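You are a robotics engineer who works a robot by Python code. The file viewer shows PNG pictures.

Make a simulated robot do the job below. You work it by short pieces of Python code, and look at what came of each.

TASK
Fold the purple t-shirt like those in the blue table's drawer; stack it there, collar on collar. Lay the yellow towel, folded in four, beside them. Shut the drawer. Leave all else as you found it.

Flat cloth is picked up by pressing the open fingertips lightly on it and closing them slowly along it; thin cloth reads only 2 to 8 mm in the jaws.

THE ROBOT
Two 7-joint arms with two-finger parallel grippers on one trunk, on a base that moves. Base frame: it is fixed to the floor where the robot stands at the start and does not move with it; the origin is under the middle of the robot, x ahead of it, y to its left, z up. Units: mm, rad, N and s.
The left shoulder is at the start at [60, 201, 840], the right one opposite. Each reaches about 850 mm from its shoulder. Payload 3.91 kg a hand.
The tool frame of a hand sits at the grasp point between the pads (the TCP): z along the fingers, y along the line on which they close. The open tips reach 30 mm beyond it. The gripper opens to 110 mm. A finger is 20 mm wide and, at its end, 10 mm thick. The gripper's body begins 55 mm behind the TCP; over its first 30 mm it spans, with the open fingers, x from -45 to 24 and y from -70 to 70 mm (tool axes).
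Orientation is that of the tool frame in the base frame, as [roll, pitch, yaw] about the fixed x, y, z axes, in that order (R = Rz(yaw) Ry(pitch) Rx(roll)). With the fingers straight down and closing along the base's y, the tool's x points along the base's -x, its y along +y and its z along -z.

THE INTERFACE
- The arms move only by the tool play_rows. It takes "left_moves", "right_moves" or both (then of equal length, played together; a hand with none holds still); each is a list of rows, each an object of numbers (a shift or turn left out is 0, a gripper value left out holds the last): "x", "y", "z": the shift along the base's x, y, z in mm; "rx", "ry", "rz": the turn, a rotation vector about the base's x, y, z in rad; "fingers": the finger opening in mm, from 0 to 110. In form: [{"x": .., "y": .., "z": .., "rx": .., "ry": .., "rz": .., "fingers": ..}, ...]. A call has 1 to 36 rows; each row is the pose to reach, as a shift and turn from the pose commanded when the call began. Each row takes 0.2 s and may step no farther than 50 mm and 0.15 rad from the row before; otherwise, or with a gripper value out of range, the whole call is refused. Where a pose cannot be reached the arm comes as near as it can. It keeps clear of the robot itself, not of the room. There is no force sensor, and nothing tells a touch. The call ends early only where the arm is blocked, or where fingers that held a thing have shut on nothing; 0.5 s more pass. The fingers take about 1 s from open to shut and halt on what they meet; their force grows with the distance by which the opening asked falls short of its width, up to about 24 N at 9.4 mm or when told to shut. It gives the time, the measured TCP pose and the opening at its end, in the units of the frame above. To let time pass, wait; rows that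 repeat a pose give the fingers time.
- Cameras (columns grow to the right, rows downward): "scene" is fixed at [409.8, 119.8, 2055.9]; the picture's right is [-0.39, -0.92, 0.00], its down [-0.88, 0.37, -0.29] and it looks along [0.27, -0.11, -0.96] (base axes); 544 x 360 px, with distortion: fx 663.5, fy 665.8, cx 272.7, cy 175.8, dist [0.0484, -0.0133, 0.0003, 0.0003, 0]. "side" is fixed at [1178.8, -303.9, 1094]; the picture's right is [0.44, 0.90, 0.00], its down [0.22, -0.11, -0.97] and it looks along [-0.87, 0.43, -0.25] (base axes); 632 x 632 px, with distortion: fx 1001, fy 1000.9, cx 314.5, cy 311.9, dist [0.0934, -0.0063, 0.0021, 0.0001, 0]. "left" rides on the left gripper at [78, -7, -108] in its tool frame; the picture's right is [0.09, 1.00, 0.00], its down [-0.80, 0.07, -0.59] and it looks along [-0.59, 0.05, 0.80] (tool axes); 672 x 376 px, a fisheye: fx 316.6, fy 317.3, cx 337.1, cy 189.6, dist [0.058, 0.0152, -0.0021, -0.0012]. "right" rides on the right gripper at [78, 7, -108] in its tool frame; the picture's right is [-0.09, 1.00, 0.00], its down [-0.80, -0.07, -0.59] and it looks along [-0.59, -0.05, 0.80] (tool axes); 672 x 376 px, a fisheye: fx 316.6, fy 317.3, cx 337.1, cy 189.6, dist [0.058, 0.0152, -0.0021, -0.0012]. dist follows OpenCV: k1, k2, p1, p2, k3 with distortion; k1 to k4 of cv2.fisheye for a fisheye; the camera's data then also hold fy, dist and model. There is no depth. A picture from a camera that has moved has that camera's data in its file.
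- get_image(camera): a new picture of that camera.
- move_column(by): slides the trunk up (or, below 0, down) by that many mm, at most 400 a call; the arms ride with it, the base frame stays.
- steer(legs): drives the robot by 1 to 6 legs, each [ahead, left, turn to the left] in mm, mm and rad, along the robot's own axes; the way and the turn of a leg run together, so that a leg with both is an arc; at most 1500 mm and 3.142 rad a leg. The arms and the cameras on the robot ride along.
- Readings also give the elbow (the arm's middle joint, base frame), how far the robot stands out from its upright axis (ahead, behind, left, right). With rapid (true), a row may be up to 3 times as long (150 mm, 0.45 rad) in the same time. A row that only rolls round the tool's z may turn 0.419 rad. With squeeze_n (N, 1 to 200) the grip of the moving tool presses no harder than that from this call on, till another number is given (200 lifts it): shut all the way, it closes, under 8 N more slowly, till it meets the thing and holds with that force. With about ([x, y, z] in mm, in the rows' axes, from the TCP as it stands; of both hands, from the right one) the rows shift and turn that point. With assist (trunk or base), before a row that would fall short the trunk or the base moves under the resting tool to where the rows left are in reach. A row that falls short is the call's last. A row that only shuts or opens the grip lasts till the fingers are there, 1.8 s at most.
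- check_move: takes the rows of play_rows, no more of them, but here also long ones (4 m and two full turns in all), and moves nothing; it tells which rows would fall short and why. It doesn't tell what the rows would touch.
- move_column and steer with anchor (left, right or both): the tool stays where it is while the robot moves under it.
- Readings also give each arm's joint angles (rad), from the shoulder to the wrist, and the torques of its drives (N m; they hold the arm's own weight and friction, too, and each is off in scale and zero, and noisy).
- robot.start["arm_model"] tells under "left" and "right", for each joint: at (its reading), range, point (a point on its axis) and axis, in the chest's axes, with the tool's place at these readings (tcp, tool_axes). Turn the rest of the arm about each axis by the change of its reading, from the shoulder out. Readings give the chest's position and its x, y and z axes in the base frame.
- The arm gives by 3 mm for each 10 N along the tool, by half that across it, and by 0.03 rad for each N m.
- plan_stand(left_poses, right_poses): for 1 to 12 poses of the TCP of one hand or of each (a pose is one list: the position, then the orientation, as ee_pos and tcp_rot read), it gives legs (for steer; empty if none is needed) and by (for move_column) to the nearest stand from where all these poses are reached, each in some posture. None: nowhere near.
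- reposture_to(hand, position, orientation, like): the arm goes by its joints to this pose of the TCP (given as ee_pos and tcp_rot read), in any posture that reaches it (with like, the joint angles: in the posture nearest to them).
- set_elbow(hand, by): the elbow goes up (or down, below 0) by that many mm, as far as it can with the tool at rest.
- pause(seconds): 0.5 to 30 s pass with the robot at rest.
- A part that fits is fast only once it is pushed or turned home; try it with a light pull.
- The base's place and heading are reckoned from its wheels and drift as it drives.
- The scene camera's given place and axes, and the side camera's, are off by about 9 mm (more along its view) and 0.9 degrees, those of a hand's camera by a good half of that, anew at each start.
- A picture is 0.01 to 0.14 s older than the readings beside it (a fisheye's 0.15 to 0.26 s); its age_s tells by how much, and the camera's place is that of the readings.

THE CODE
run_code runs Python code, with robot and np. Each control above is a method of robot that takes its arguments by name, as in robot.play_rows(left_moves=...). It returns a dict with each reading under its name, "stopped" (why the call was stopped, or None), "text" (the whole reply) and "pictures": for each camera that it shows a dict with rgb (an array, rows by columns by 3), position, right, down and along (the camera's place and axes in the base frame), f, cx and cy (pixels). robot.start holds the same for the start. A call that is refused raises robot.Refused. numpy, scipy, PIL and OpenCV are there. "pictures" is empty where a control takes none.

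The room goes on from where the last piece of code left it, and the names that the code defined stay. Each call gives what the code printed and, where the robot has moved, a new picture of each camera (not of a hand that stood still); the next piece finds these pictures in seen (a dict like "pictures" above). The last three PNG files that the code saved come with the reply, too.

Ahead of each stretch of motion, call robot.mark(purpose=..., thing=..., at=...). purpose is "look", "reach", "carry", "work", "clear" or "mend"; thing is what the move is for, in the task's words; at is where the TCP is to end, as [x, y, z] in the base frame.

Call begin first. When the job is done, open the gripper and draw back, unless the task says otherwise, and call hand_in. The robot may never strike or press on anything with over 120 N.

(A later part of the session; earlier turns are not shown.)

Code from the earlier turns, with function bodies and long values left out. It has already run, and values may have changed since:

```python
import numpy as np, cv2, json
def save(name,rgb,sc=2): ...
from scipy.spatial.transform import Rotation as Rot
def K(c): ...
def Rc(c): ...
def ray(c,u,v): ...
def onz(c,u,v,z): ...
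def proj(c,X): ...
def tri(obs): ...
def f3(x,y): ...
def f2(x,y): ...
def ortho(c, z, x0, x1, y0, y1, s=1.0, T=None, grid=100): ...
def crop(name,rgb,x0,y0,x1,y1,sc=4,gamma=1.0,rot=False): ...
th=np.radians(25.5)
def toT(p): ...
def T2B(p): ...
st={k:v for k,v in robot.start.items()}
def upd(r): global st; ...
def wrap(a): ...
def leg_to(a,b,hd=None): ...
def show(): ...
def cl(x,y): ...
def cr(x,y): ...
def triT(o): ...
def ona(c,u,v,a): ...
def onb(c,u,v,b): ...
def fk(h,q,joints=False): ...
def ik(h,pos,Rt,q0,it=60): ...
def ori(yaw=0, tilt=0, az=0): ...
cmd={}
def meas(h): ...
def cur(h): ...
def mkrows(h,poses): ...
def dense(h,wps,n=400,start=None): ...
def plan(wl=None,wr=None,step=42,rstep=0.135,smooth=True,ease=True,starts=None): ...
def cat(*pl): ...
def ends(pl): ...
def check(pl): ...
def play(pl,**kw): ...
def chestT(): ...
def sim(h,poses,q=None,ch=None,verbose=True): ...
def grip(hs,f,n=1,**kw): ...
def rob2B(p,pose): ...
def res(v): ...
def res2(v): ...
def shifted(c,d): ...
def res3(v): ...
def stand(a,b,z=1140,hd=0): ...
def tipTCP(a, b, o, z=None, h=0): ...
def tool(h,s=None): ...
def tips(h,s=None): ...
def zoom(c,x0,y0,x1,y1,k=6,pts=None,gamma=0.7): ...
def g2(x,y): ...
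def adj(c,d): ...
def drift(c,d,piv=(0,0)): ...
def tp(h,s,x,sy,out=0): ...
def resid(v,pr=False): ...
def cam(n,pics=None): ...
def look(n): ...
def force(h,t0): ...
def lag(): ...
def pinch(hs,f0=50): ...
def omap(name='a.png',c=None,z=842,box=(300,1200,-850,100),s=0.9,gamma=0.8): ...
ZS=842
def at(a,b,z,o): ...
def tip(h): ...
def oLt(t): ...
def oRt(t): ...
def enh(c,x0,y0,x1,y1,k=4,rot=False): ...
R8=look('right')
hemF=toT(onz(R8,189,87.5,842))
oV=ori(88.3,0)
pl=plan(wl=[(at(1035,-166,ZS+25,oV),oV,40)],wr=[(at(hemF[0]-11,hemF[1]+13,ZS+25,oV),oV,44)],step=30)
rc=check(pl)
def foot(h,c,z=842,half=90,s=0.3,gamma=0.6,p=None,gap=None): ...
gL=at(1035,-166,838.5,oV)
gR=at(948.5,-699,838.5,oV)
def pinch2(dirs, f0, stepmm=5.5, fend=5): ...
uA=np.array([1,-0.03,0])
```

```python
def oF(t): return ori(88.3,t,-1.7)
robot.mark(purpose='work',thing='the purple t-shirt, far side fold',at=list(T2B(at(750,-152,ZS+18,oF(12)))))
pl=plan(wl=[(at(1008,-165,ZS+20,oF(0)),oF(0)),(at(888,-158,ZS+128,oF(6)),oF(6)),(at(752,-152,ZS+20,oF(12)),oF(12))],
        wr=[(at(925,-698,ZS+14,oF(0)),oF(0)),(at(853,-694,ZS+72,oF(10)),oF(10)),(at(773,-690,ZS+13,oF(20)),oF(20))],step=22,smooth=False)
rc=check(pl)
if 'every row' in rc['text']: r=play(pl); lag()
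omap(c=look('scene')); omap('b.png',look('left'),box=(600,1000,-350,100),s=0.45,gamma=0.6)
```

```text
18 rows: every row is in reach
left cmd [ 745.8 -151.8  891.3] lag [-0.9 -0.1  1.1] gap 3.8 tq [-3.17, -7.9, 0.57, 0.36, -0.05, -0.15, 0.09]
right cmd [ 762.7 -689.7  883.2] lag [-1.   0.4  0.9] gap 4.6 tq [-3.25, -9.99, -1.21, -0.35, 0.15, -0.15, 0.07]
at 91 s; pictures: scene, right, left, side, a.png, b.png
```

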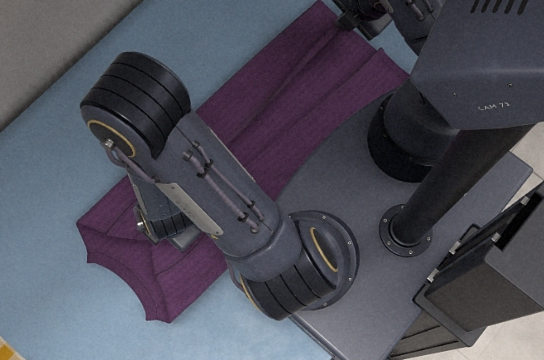

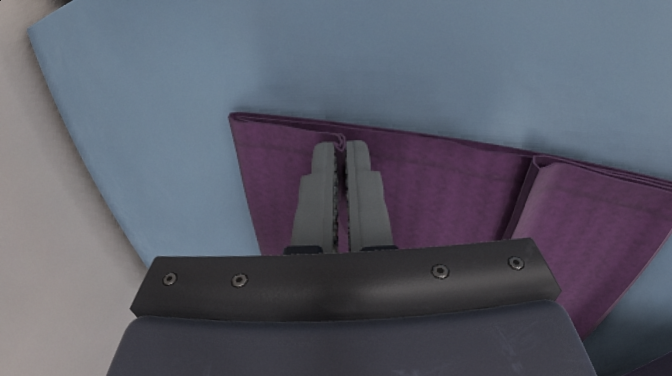

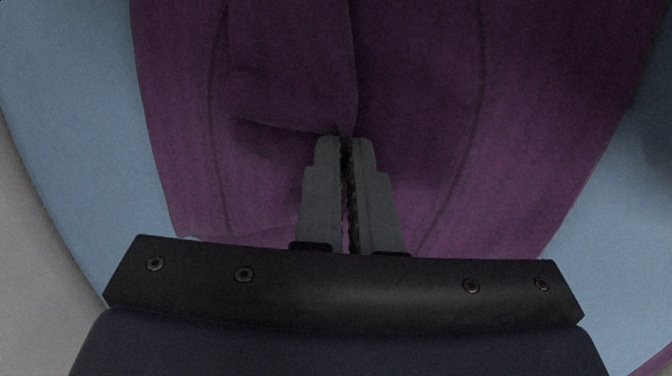

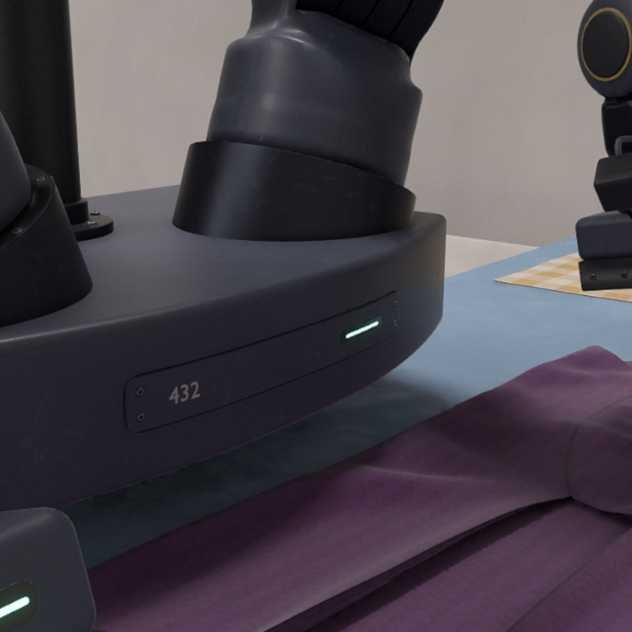

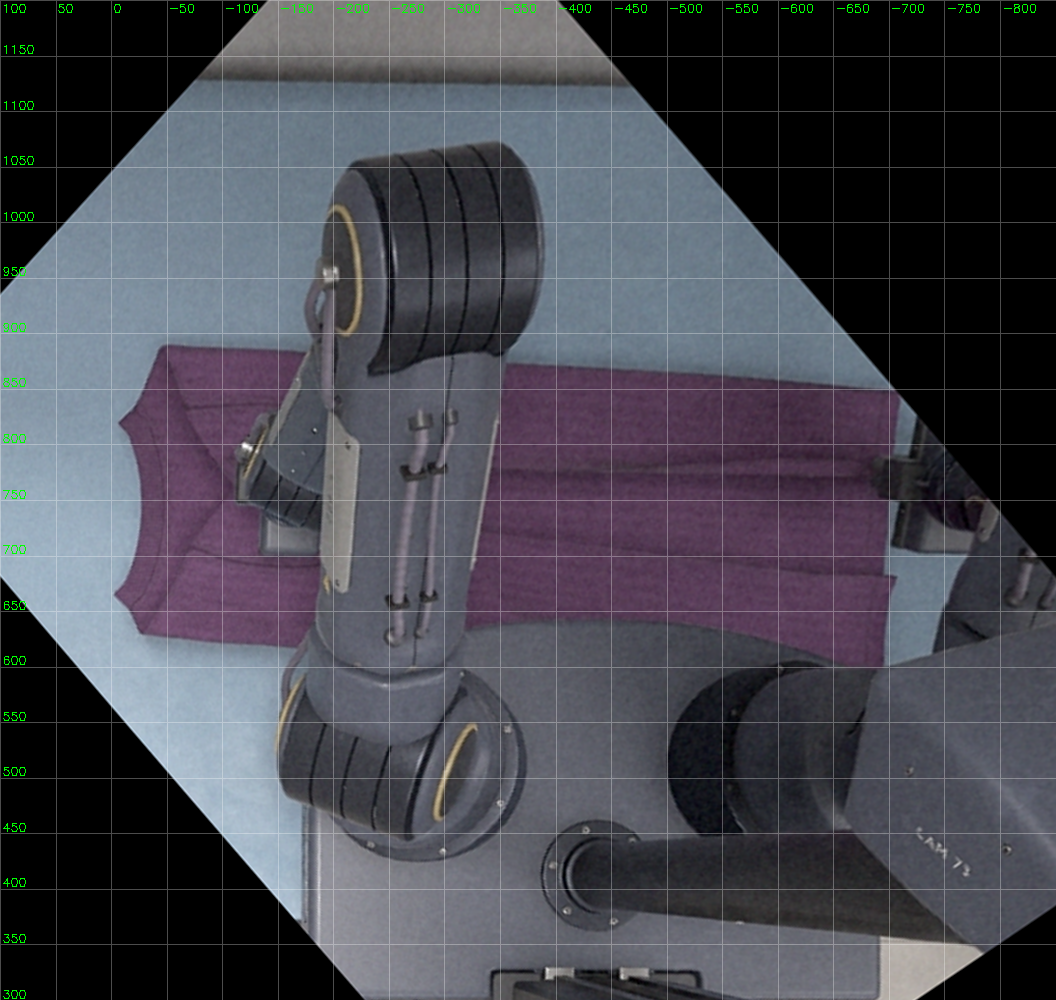

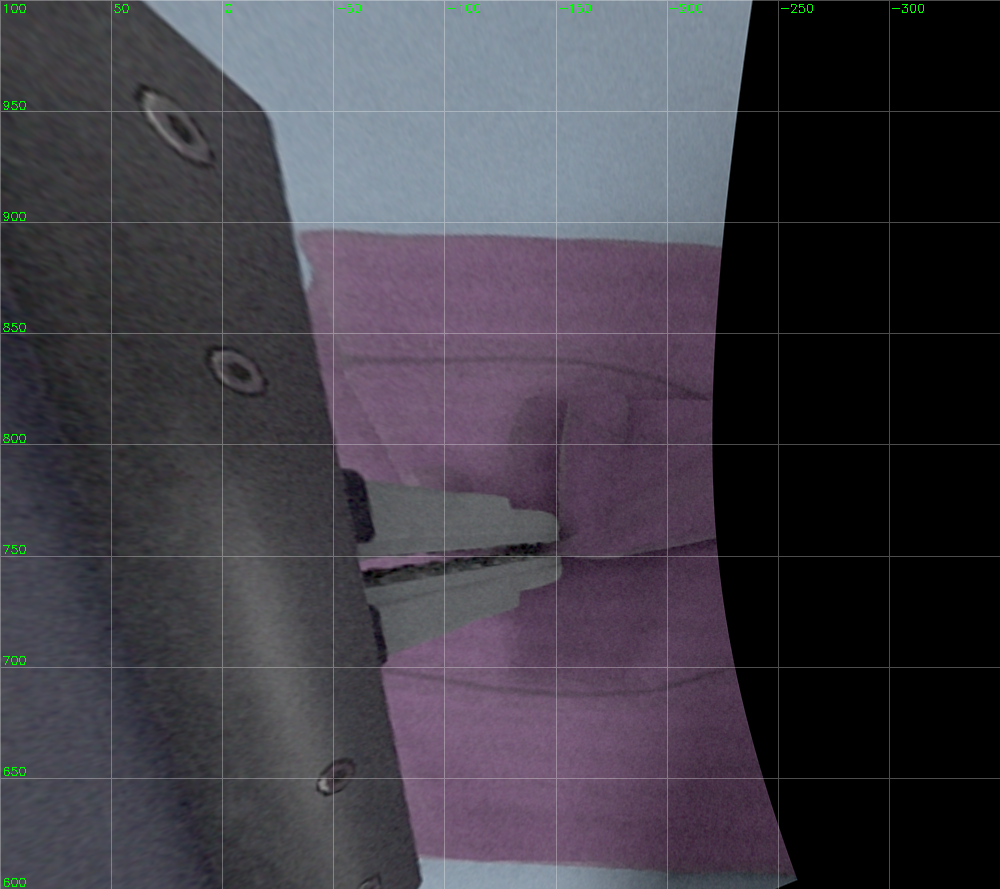

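```python
def rel(pose,s):
    # pose wanted from stand s=(a,b,heading deg[,dz]) -> the same pose relative to the present stand
    p,o=pose[:2]; x,y,h=st['robot x, y, heading']; c=toT([x,y]); R_=Rot.from_euler('z',h-th-np.radians(s[2]))
    dz=s[3] if len(s)>3 else 0
    return (R_.apply(np.array(p)-[s[0],s[1],dz])+[c[0],c[1],0],R_*o,None)
def probe(Ls,Rs,pre=None):
    a=robot.check_move(left_moves=mkrows('left',(pre['left'] if pre else [])+Ls),right_moves=mkrows('right',(pre['right'] if pre else [])+Rs))
    return a['text'][:330]
up={h:[(cur(h)[0]+[20,0,90],cur(h)[1],None)] for h in('left','right')}
def hp(far,u,yaw=0,tilt=0):
    # u: 0 at the shoulders, 1 at the hem
    b=-50-620*u; a=(868-38*u) if far else (648-45*u); h=310*(1-abs(2*u-1))+15*u
    o=ori(yaw,tilt,90); return (at(a,b,ZS+h,o),o)
def lift(p,d=80): return (p[0]+[0,0,d],p[1])
for name,Lfar,s1,s2 in (('opt2',False,(355,-180,0),(355,-420,0)),('opt2b',False,(340,-200,10),(340,-430,-10)),('opt1',True,(355,-140,0),(340,-420,-25)),('opt1b',True,(350,-160,-10),(345,-420,-25))):
    for part,us,s in(('start',(0,.15,.3),s1),('end',(.7,.85,1),s2)):
        Ls=[rel(lift(hp(Lfar,us[0])),s)]+[rel(hp(Lfar,u),s) for u in us]; Rs=[rel(lift(hp(not Lfar,us[0])),s)]+[rel(hp(not Lfar,u),s) for u in us]
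        print(name,part,probe(Ls,Rs,up))
```

```text
opt2 start every row is in reach
opt2 end every row is in reach
opt2b start every row is in reach
opt2b end every row is in reach
opt1 start every row is in reach
opt1 end every row is in reach
opt1b start every row is in reach
opt1b end every row is in reach
at 91 s; pictures: scene, side
```

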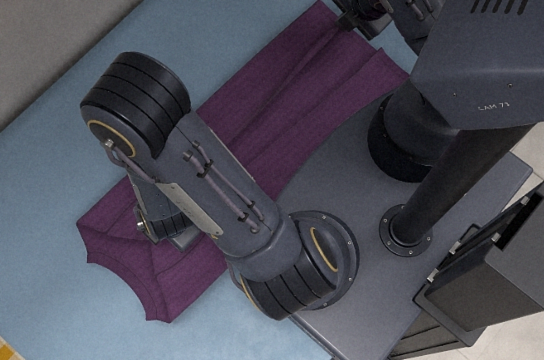

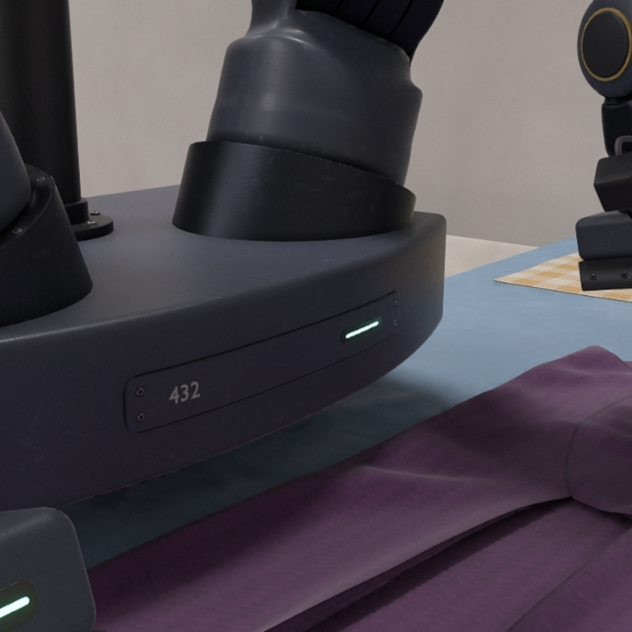

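```python
s=(355,-400,0); o=ori(0,0)
for d in (0,100,160):
    print(d,probe([rel((at(750+d,-400,ZS+50,o),o),s)],[rel((at(750,-400,ZS+50,o),o),s)],up))
def caps(h,q):
    p,M,pts,axs=fk(h,q,True); x,y,z=M.T
    return {'sh':(pts[0],pts[1],72),'up':(pts[1],pts[3],52),'el':(pts[3]-35*axs[3],pts[3]+35*axs[3],58),'fo':(pts[3],pts[5],42),'wr':(pts[5]-22*axs[5],pts[5]+22*axs[5],46),'ha':(pts[5],p-100*z,42),
            'bo':(p-80*z-45*y-10*x,p-80*z+45*y-10*x,38),'cam':(p-112*z+40*x,p-115*z+84*x,22),'fi':(p-55*z,p+22*z,16)}
def segd(a,b,c,d):
    t=np.linspace(0,1,14)[:,None]; P_=a+(b-a)*t; v=d-c; u=np.clip((P_-c)@v/(v@v+1e-9),0,1)[:,None]
    return np.linalg.norm(P_-(c+u*v),axis=1).min()
def clear(ql,qr):
    A,B=caps('left',ql),caps('right',qr)
    return min((round(segd(a[0],a[1],b[0],b[1])-a[2]-b[2]),i,j) for i,a in A.items() for j,b in B.items() if not(i=='sh' and j=='sh'))
def swivel(h,pose,ch,q0,n=15,stepq=0.12):
    c,A=ch; pos=A.T@(np.array(pose[0])-c); Rt=A.T@pose[1].as_matrix(); q,ep,er=ik(h,pos,Rt,q0,200); out=[q] if ep+300*er<2 else []
    if not out: return out
    for sg in(1,-1):
        qq=q.copy(); prev=None
        for _ in range(n):
            p,M,pts,axs=fk(h,qq,True); J=np.r_[np.cross(axs,p-pts).T/300,axs.T]; nv=np.linalg.svd(J)[2][-1]
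            if prev is None: nv=nv*sg*np.sign(nv[2])
            elif nv@prev<0: nv=-nv
            prev=nv; qq,ep,er=ik(h,pos,Rt,qq+stepq*nv)
            if ep+300*er>2: break
            out.append(qq)
    return out
qL0=[-0.1,0.7,0,1.7,-0.4,0.8,0.3]; qR0=[0.1,0.7,0,1.7,-0.4,0.8,0.3]
for name,Lfar,s1,s2 in (('opt2',False,(355,-180,0),(355,-420,0)),('opt2b',False,(340,-200,10),(340,-430,-10)),('opt2c',False,(340,-200,10),(340,-430,10)),('opt1',True,(355,-140,0),(340,-420,-25)),('opt1c',True,(355,-140,10),(340,-420,-25))):
    for u,s in((0,s1),(.3,s1),(.7,s2),(1,s2)):
        ch=stand(s[0],s[1],1140,np.radians(s[2])); A=swivel('left',hp(Lfar,u),ch,qL0,4,0.2); B=swivel('right',hp(not Lfar,u),ch,qR0,4,0.2)
        if A and B: print(name,u,'plain',clear(A[0],B[0]),'best',max(clear(a,b) for a in A[::2] for b in B[::2]),A[0][3].round(2),B[0][3].round(2))
        else: print(name,u,'unreachable',len(A),len(B))
```

```text
0 left hand would fall short: row 2 (row 2: the arm would meet the other arm; short by 40.0 mm and 0.244 rad; another posture of the arm reaches the last pose; with assist the robot looks for a place from which the rows are in reach)
right hand would fall short: row 2 (row 2: the arm would meet the other arm; short by 46.0 mm and 
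100 left hand would fall short: row 2 (row 2: the arm would meet the other arm; short by 38.0 mm and 0.192 rad; another posture of the arm reaches the last pose; with assist the robot looks for a place from which the rows are in reach)
right hand would fall short: row 2 (row 2: the arm would meet the other arm; short by 44.0 mm and 
160 every row is in reach
opt2 0 plain (71, 'bo', 'cam') best (71, 'bo', 'cam') 2.35 1.03
opt2 0.3 plain (53, 'wr', 'fo') best (73, 'bo', 'cam') 1.96 1.47
opt2 0.7 plain (56, 'wr', 'fo') best (76, 'bo', 'cam') 1.97 1.53
opt2 1 plain (17, 'fo', 'up') best (45, 'wr', 'up') 1.43 1.73
opt2b 0 plain (71, 'bo', 'cam') best (71, 'bo', 'cam') 2.19 1.1
opt2b 0.3 plain (60, 'wr', 'fo') best (73, 'bo', 'cam') 1.87 1.54
opt2b 0.7 plain (44, 'wr', 'fo') best (73, 'wr', 'fo') 2.07 1.29
opt2b 1 plain (40, 'fo', 'up') best (65, 'fo', 'up') 1.56 1.52
opt2c 0 plain (71, 'bo', 'cam') best (71, 'bo', 'cam') 2.19 1.1
opt2c 0.3 plain (60, 'wr', 'fo') best (73, 'bo', 'cam') 1.87 1.54
opt2c 0.7 plain (55, 'wr', 'up') best (76, 'bo', 'cam') 1.86 1.61
opt2c 1 plain (4, 'fo', 'up') best (36, 'fo', 'up') 1.33 1.8
opt1 0 plain (66, 'sh', 'cam') best (66, 'sh', 'cam') 1.52 1.9
opt1 0.3 plain (72, 'fo', 'wr') best (73, 'cam', 'bo') 1.13 2.27
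opt1 0.7 plain (75, 'cam', 'bo') best (75, 'cam', 'bo') 1.63 1.95
opt1 1 plain (78, 'cam', 'bo') best (78, 'cam', 'bo') 1.18 2.18
opt1c 0 plain (55, 'el', 'fo') best (71, 'cam', 'bo') 1.35 2.01
opt1c 0.3 plain (62, 'fo', 'wr') best (73, 'cam', 'bo') 0.93 2.38
opt1c 0.7 plain (75, 'cam', 'bo') best (75, 'cam', 'bo') 1.63 1.95
opt1c 1 plain (78, 'cam', 'bo') best (78, 'cam', 'bo') 1.18 2.18
at 91 s; pictures: scene, side
```

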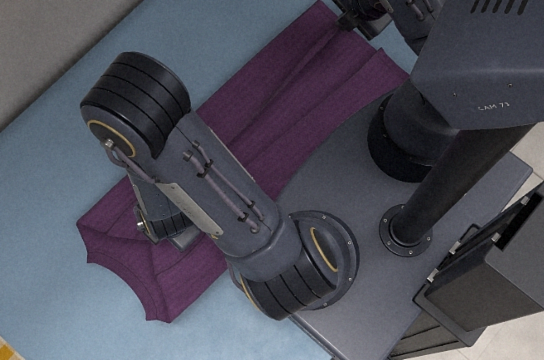

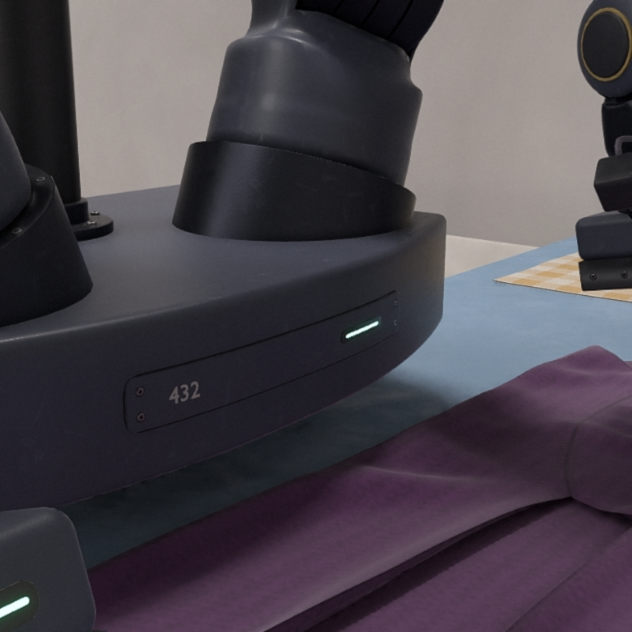

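```python
res=[]
for Lfar in (True,False):
  for a_ in (340,370):
    for hd in ((0,-10,-20) if Lfar else (0,10)):
      for b_ in ((-300,-340,-380,-420) if Lfar else (-260,-300,-340)):
        ch=stand(a_,b_,1140,np.radians(hd)); out=[]
        for u in (0,.5,1):
            A=swivel('left',hp(Lfar,u),ch,qL0,0); B=swivel('right',hp(not Lfar,u),ch,qR0,0)
            out.append((clear(A[0],B[0])[0],round(min(A[0][3],B[0][3]),2)) if A and B else None)
        if all(out): print('Lfar' if Lfar else 'Rfar',a_,b_,hd,out)
```

```text
Lfar 340 -420 0 [(29, np.float64(0.54)), (24, np.float64(1.2)), (78, np.float64(0.54))]
Lfar 340 -380 -10 [(10, np.float64(0.68)), (42, np.float64(1.31)), (77, np.float64(0.58))]
Lfar 340 -420 -10 [(-34, np.float64(0.15)), (30, np.float64(1.37)), (77, np.float64(0.84))]
Lfar 340 -340 -20 [(-11, np.float64(0.81)), (58, np.float64(1.39)), (78, np.float64(0.6))]
Lfar 340 -380 -20 [(-26, np.float64(0.48)), (47, np.float64(1.46)), (78, np.float64(0.87))]
Lfar 370 -380 0 [(19, np.float64(0.95)), (42, np.float64(1.27)), (78, np.float64(0.41))]
Lfar 370 -420 0 [(17, np.float64(0.66)), (31, np.float64(1.33)), (77, np.float64(0.74))]
Lfar 370 -340 -10 [(3, np.float64(1.04)), (59, np.float64(1.35)), (77, np.float64(0.4))]
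Lfar 370 -380 -10 [(-4, np.float64(0.8)), (49, np.float64(1.43)), (78, np.float64(0.75))]
Lfar 370 -420 -10 [(-23, np.float64(0.42)), (37, np.float64(1.48)), (78, np.float64(0.98))]
Lfar 370 -300 -20 [(-15, np.float64(1.14)), (74, np.float64(1.42)), (78, np.float64(0.4))]
Lfar 370 -340 -20 [(-26, np.float64(0.92)), (65, np.float64(1.5)), (78, np.float64(0.76))]
Lfar 370 -380 -20 [(-34, np.float64(0.65)), (54, np.float64(1.56)), (78, np.float64(1.0))]
Rfar 340 -260 0 [(71, np.float64(0.53)), (16, np.float64(1.25)), (-19, np.float64(0.21))]
Rfar 340 -300 10 [(71, np.float64(0.6)), (34, np.float64(1.37)), (-19, np.float64(0.52))]
Rfar 340 -340 10 [(70, np.float64(0.08)), (46, np.float64(1.31)), (-16, np.float64(0.86))]
Rfar 370 -260 0 [(71, np.float64(0.75)), (22, np.float64(1.38)), (-18, np.float64(0.39))]
Rfar 370 -300 0 [(71, np.float64(0.46)), (35, np.float64(1.33)), (-7, np.float64(0.8))]
Rfar 370 -300 10 [(71, np.float64(0.79)), (41, np.float64(1.48)), (-35, np.float64(0.64))]
Rfar 370 -340 10 [(71, np.float64(0.5)), (53, np.float64(1.43)), (-31, np.float64(0.94))]
at 91 s; pictures: none, as the robot has not moved
```

```python
for s in ((350,-415,0),(360,-405,0),(345,-425,0),(345,-400,-4)):
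  for tilt in (0,10):
    us=(0,.25,.5,.75)
    Ls=[rel(lift(hp(True,0),120),s)]+[rel(hp(True,u),s) for u in us]+[rel(hp(True,1,0,tilt),s),rel((hp(True,1,0,0)[0]+[0,-35,10],ori(0,0)),s)]
    Rs=[rel(lift(hp(False,0),120),s)]+[rel(hp(False,u),s) for u in us]+[rel(hp(False,1,0,tilt),s),rel((hp(False,1,0,0)[0]+[0,-35,10],ori(0,0)),s)]
    print(s,tilt,probe(Ls,Rs,up)[:200])
```

```text
(350, -415, 0) 0 every row is in reach
(350, -415, 0) 10 every row is in reach
(360, -405, 0) 0 every row is in reach
(360, -405, 0) 10 every row is in reach
(345, -425, 0) 0 every row is in reach
(345, -425, 0) 10 every row is in reach
(345, -400, -4) 0 every row is in reach
(345, -400, -4) 10 every row is in reach
at 91 s; pictures: scene, side
```

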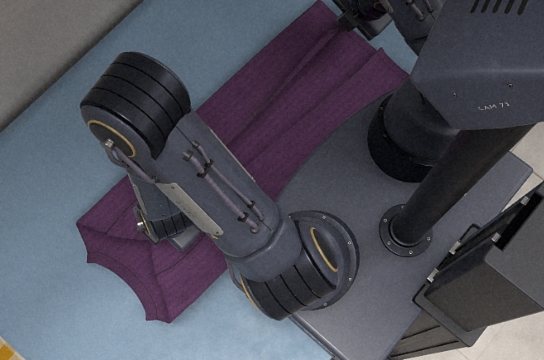

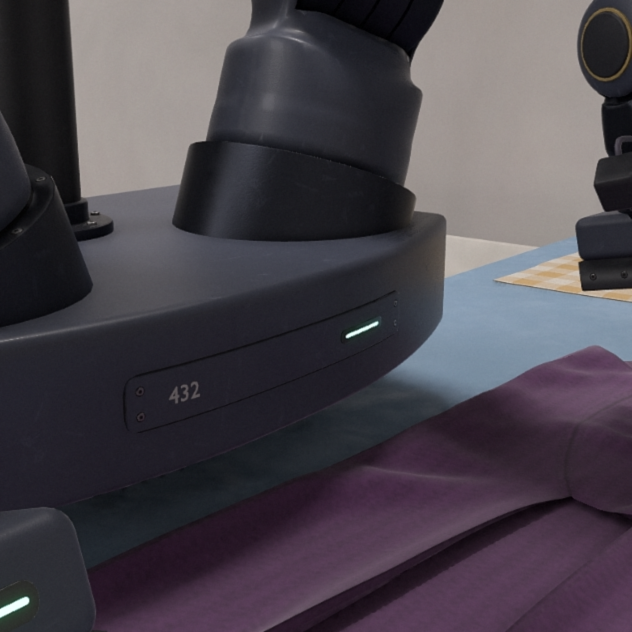

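```python
robot.mark(purpose='clear',thing='the purple t-shirt',at=list(T2B(at(720,-150,ZS+90,oF(0)))))
pL,o1=cur('left'); pR,o2=cur('right')
pl={'left':[(pL,o1,14),(pL,o1,24),(pL,o1,34)],'right':[(pR,o2,14),(pR,o2,22),(pR+[0,0,1],o2,30)]}
pl=cat(pl,plan(wl=[(at(716,-152,ZS+19,oF(4)),oF(4)),(at(700,-152,ZS+30,oF(0)),oF(0)),(at(715,-150,ZS+100,oF(0)),oF(0))],wr=[(at(742,-689,ZS+14,oF(14)),oF(14)),(at(726,-688,ZS+26,oF(8)),oF(8)),(at(730,-680,ZS+100,oF(0)),oF(0))],step=20,starts=ends(pl)))
rc=check(pl)
if 'every row' in rc['text']:
    r=play(pl); lag()
    robot.mark(purpose='reach',thing="the purple t-shirt's shoulders",at=list(T2B([868,-50,872])))
    r=upd(robot.steer(legs=[leg_to(352,-412,th)])); cmd.clear(); show()
omap(c=look('scene')); omap('b.png',look('left'),box=(550,950,-350,100),s=0.45,gamma=0.6)
```

```text
11 rows: every row is in reach
left cmd [ 715. -150.  972.] lag [-0.8  0.   0.9] gap 33.9 tq [-1.93, -4.21, 1.92, -2.15, -0.08, -0.05, 0.06]
right cmd [ 730. -680.  972.] lag [-0.9 -0.   0.4] gap 30.4 tq [-1.92, -7.75, 1.42, -4.33, -0.05, -0.04, 0.04]
t 96.6 base [ 350.5 -415.5] hd -0.006 chest z 1140.5 out [350.0, 290.0, 360.0, 400.0]
left [ 625.1 -168.5  972.9] z [ 0.   -0.01 -1.  ] y [-1.    0.03 -0.  ] gap 33.9 elb [ 490. -121. 1456.] q [-0.253, 0.236, -0.44, 2.457, -0.555, 0.466, 1.869]
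right [ 640.2 -698.2  972.7] z [ 0. -0. -1.] y [-1.    0.03 -0.  ] gap 30.4 elb [ 482. -752. 1443.] q [0.3, 0.223, 0.038, 2.375, -0.698, 0.555, -1.206]
at 97 s; pictures: scene, right, left, side, a.png, b.png
```

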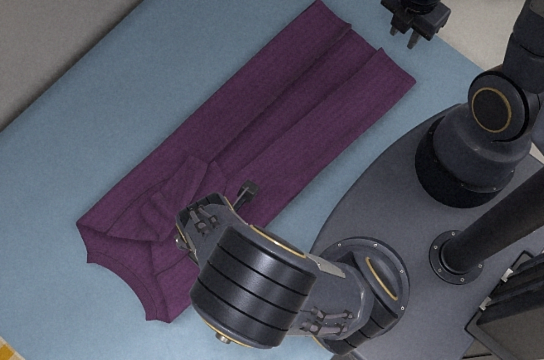

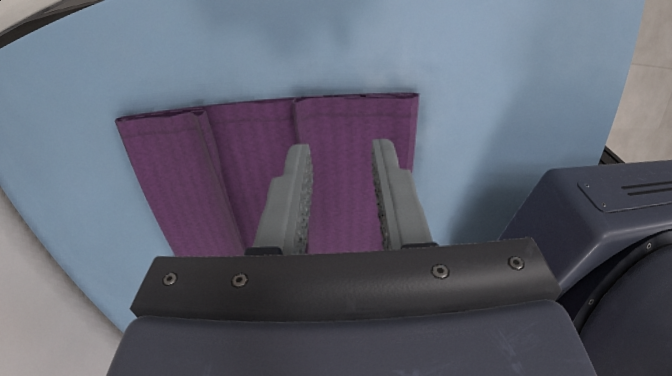

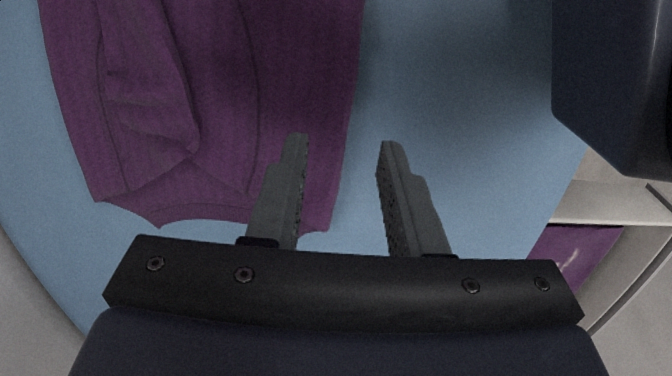

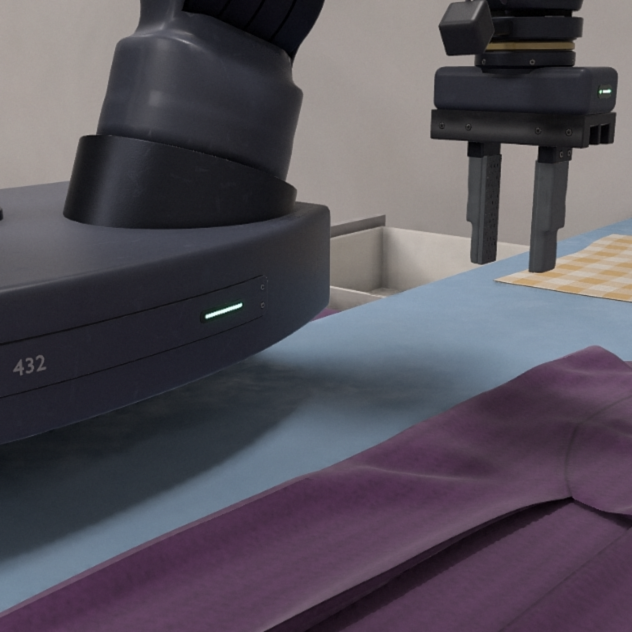

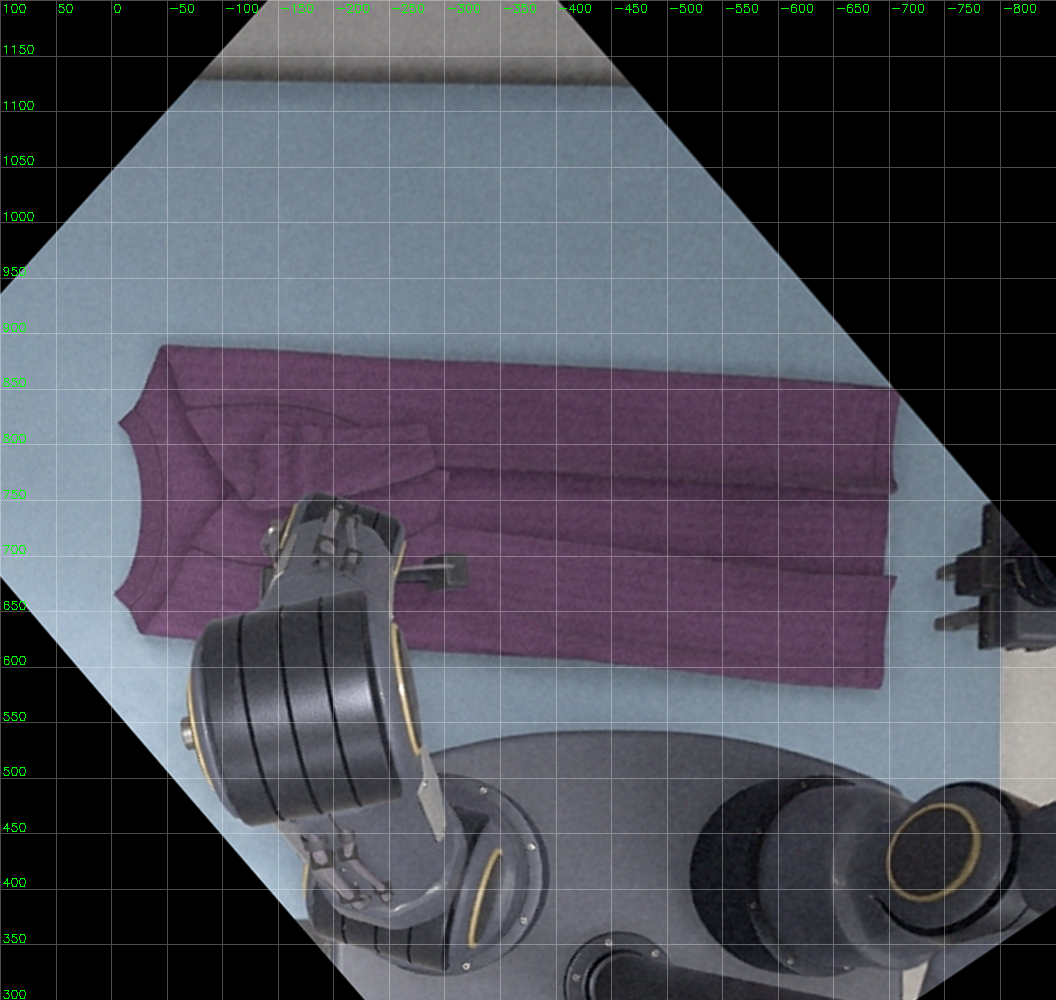

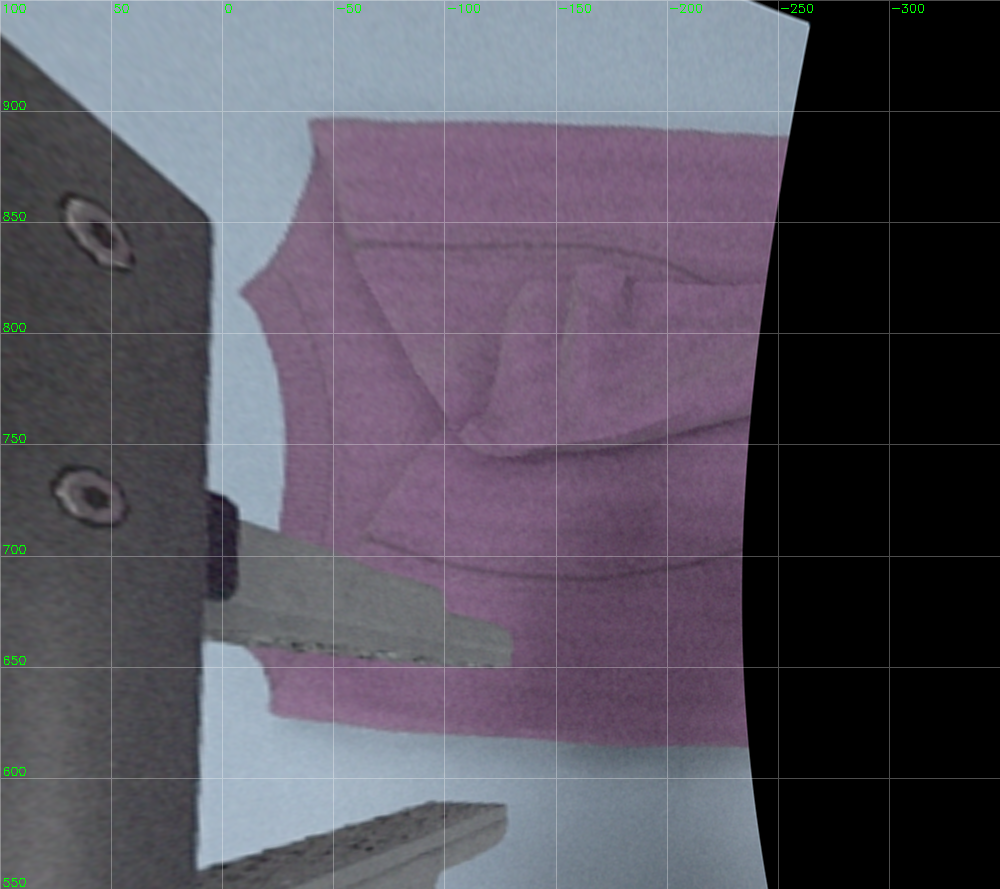

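```python
def oHf(t=0): return ori(-3.6,t,86.4)
uS=np.array([-0.063,-0.998,0])
robot.mark(purpose='reach',thing="the purple t-shirt's shoulders",at=list(T2B([872,-49,872])))
pl=plan(wl=[(at(850,-75,ZS+95,ori(20,0)),ori(20,0),54),(at(872,-49,ZS+50,oHf()),oHf())],wr=[(at(665,-130,ZS+95,ori(5,0)),ori(5,0),54),(at(646,-35,ZS+50,oHf()),oHf())],step=42)
full=cat(pl,plan(wl=[(at(872,-49,ZS,oHf()),oHf()),(at(853,-370,ZS+270,oHf(5)),oHf(5)),(at(834,-667,ZS+20,oHf(12)),oHf(12)),(at(832,-705,ZS+25,oHf(0)),oHf(0))],wr=[(at(646,-35,ZS,oHf()),oHf()),(at(627,-356,ZS+270,oHf(5)),oHf(5)),(at(608,-653,ZS+20,oHf(12)),oHf(12)),(at(606,-691,ZS+25,oHf(0)),oHf(0))],starts=ends(pl),smooth=False))
rc=check(full)
if 'every row' in rc['text']: r=play(pl); lag(); show(); print(clear(st['left_joint angles'],st['right_joint angles']))
save('a.png',np.hstack([foot('left',look('left'),z=846),foot('right',look('right'),z=846)]),1)
```

```text
41 rows: every row is in reach
left cmd [872. -49. 922.] lag [0.5 0.1 0.1] gap 53.9 tq [-5.68, -16.22, 3.06, -3.69, 0.0, 0.06, 0.11]
right cmd [646. -35. 922.] lag [-0.   1.  -0.6] gap 54.5 tq [-2.51, -23.91, 0.46, -9.1, 0.03, -0.01, 0.01]
t 101.3 base [ 350.6 -415.5] hd -0.006 chest z 1140.5 out [560.0, 290.0, 440.0, 290.0]
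left [872.5 -48.9 922.1] z [-0. -0. -1.] y [ 0.06  1.   -0.  ] gap 53.9 elb [ 637.  -52. 1335.] q [0.374, 0.787, 0.061, 1.452, -0.51, 0.852, -0.065]
right [646.  -34.  921.4] z [ 0. -0. -1.] y [ 0.06  1.   -0.  ] gap 54.5 elb [ 545. -318. 1220.] q [-1.164, 1.656, 0.017, 0.543, -0.162, 1.271, 1.3]
(10, 'up', 'fo')
at 101 s; pictures: scene, right, left, side, a.png
```

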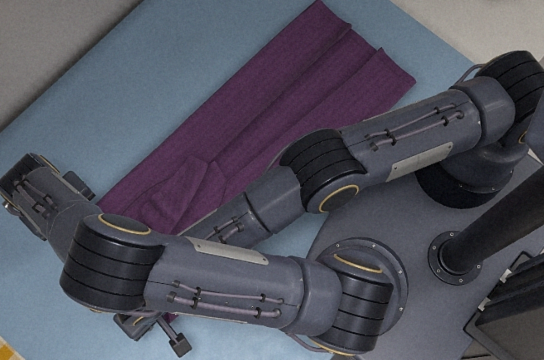

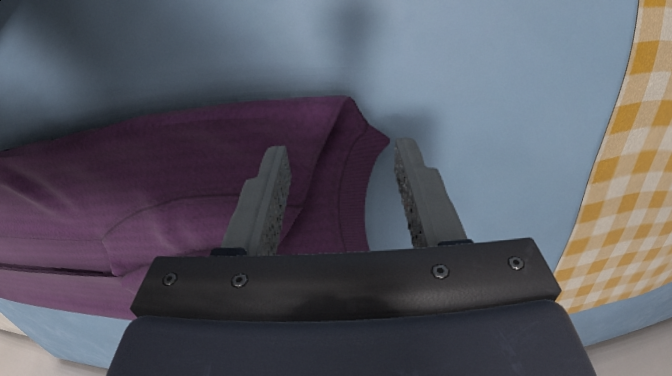

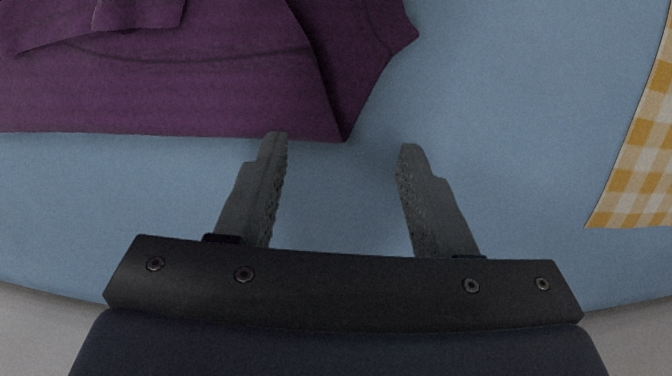

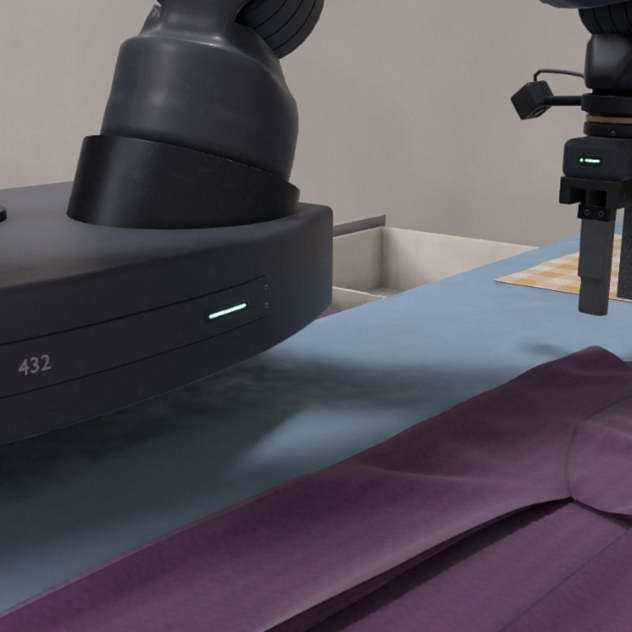

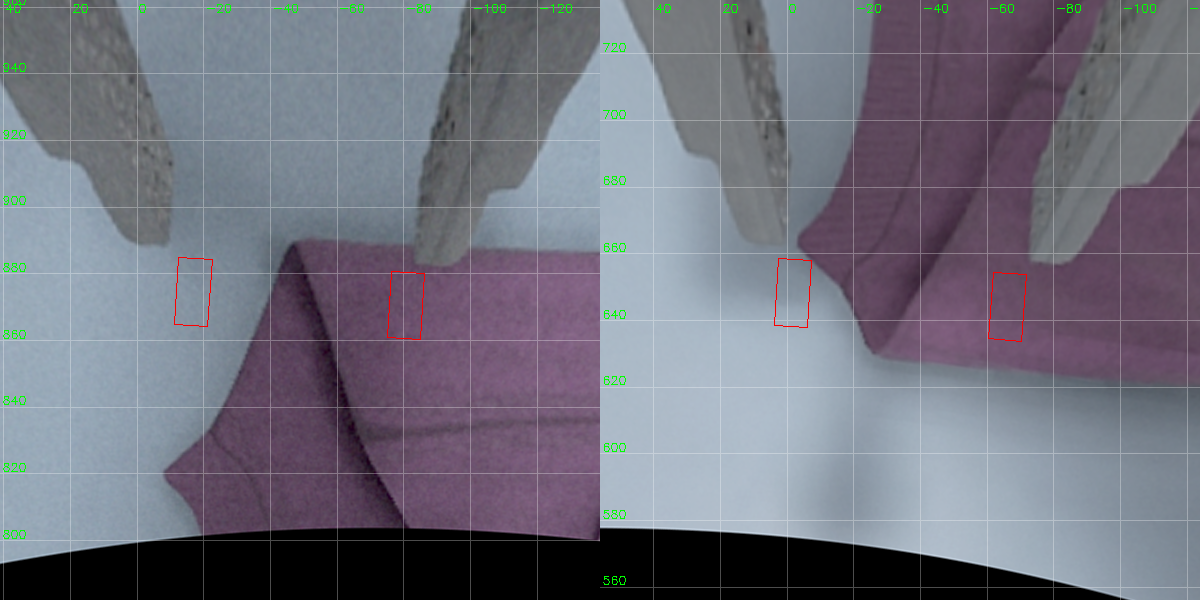

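```python
oP=oHf(-2.5)
r=play(plan(wl=[(at(872,-52,ZS+12,oP),oP),(at(872,-52,840.5,oP),oP)],wr=[(at(645,-36,ZS+12,oP),oP),(at(645,-36,840.5,oP),oP)],step=14)); lag(); print(tip('left'),tip('right')); show()
save('b.png',np.vstack([zoom(look('left'),200,40,480,220,4),zoom(look('right'),200,40,480,220,4)]),1)
```

```text
left cmd [872.1 -50.7 870.5] lag [0.5 0.1 2.5] gap 53.6 tq [-4.72, -13.46, 3.09, -2.4, 0.18, 0.07, 0.0]
right cmd [645.1 -34.7 870.5] lag [0.4 1.3 2.5] gap 54.5 tq [-2.27, -19.66, 0.02, -6.88, 0.17, -0.12, 0.04]
[872.6 -52.  843. ] [645.4 -34.8 843. ]
t 102.7 base [ 350.6 -415.5] hd -0.006 chest z 1140.8 out [560.0, 290.0, 450.0, 290.0]
left [872.6 -50.6 873. ] z [-0.   -0.05 -1.  ] y [ 0.06  1.   -0.05] gap 53.6 elb [ 653.  -40. 1303.] q [0.426, 0.894, 0.07, 1.419, -0.49, 0.773, -0.103]
right [645.5 -33.4 873. ] z [-0.01 -0.05 -1.  ] y [ 0.06  1.   -0.05] gap 54.5 elb [ 543. -307. 1166.] q [-1.161, 1.82, 0.009, 0.36, -0.164, 1.333, 1.292]
at 103 s; pictures: scene, right, left, side, b.png
```

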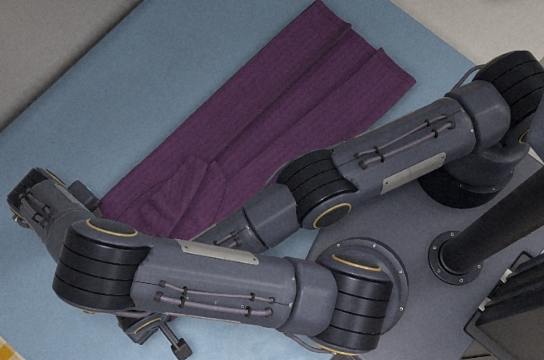

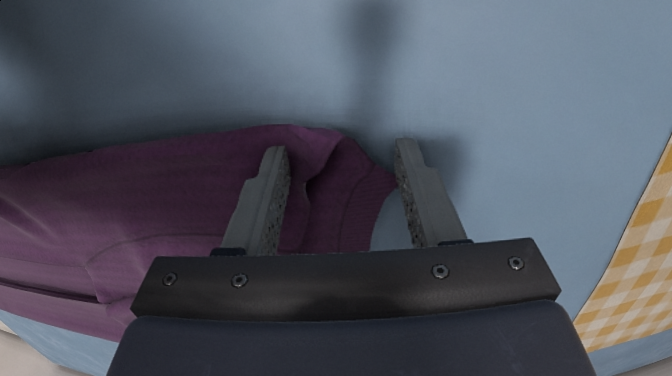

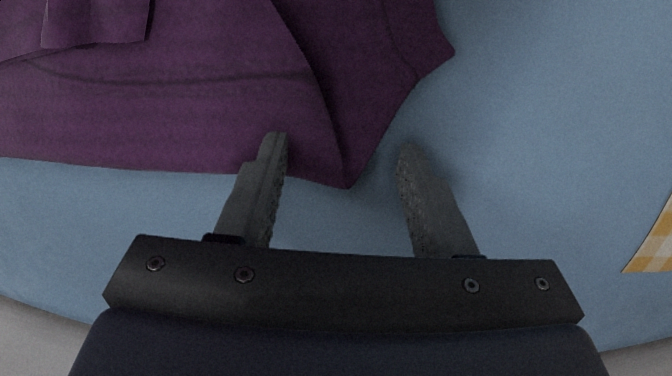

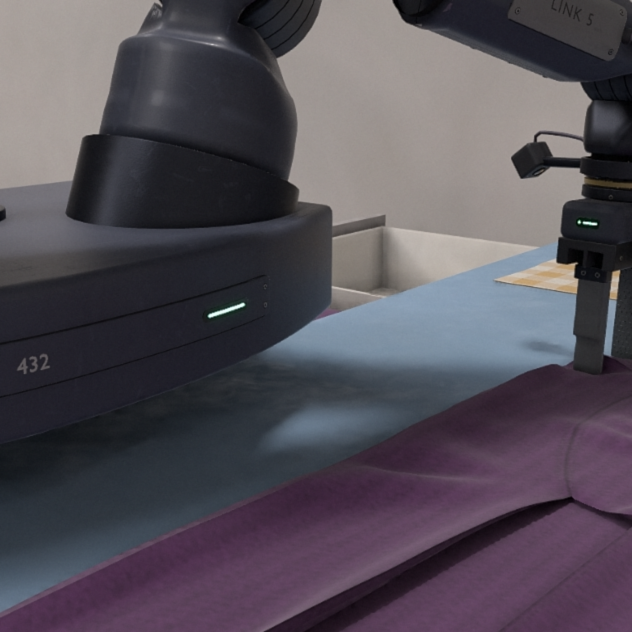

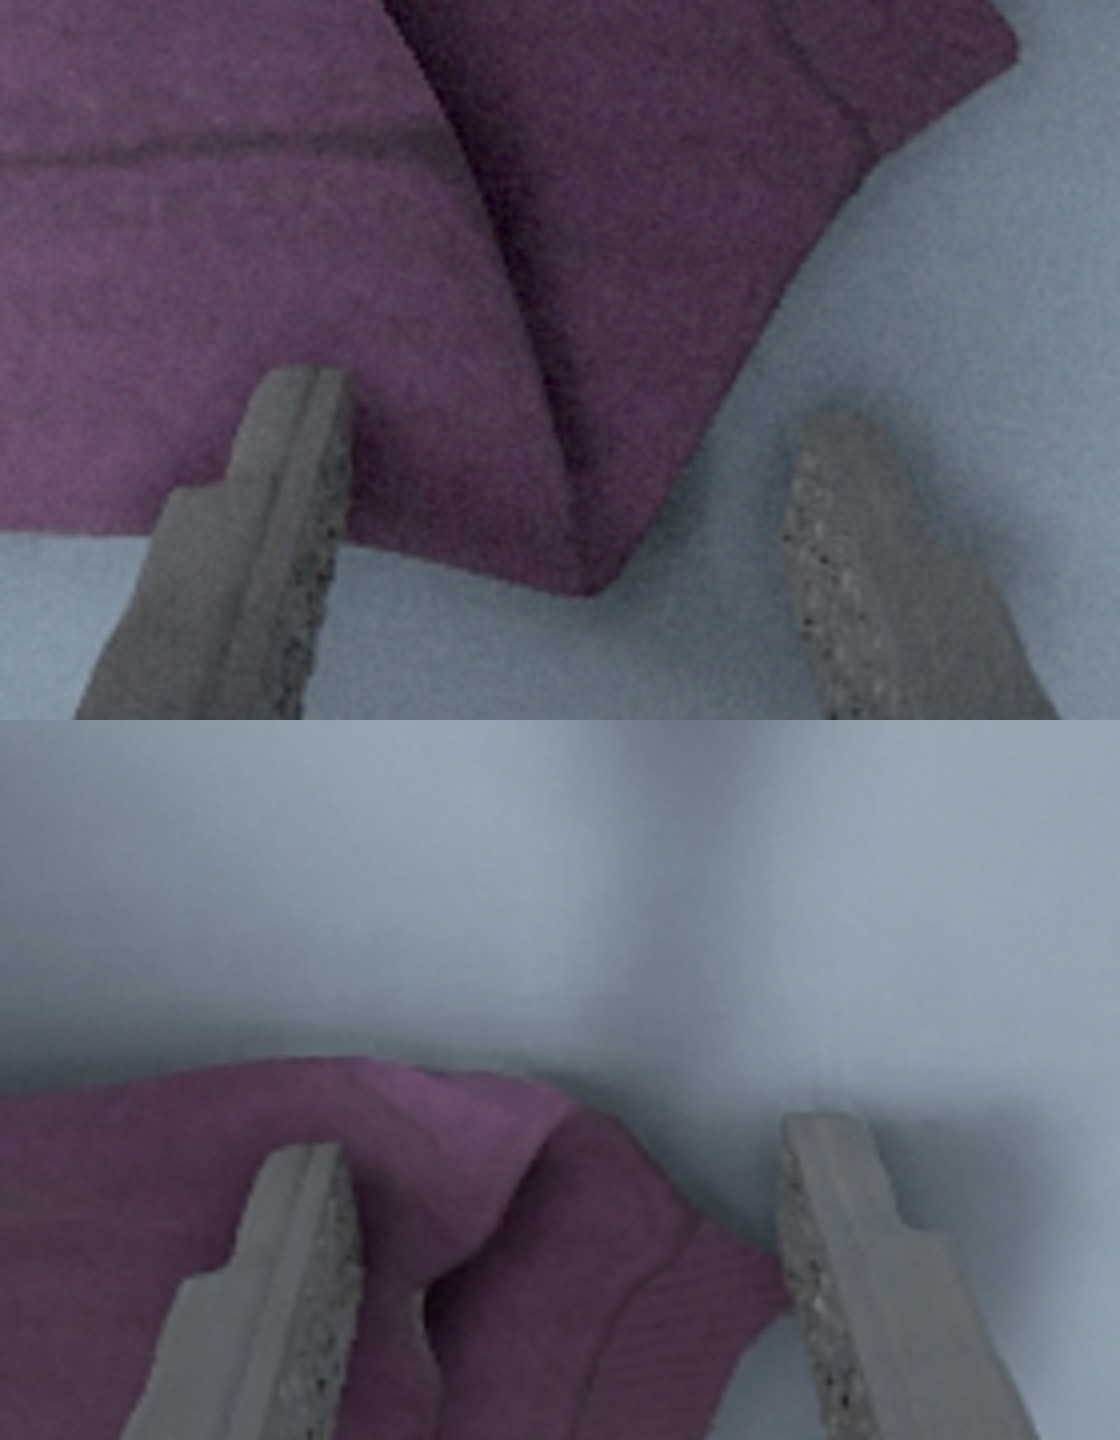

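```python
d=uS+np.array([0,0,-0.07])
r=pinch2({'left':d,'right':d},{'left':54,'right':54}); lag(); print(tip('left'),tip('right'))
save('b.png',np.vstack([zoom(look('left'),200,40,480,220,4),zoom(look('right'),200,40,480,220,4)]),1)
```

```text
left cmd [870.5 -75.1 868.8] lag [1.6 1.7 5.4] gap 7.8 tq [-4.82, -10.44, 2.95, -1.14, 0.3, -0.05, 0.09]
right cmd [643.5 -59.1 868.8] lag [1.1 3.6 5.1] gap 7.0 tq [-1.74, -15.86, 0.03, -2.65, 0.02, 0.32, 0.04]
[872.3 -74.8 844.2] [644.5 -56.8 843.9]
at 106 s; pictures: scene, right, left, side, b.png
```

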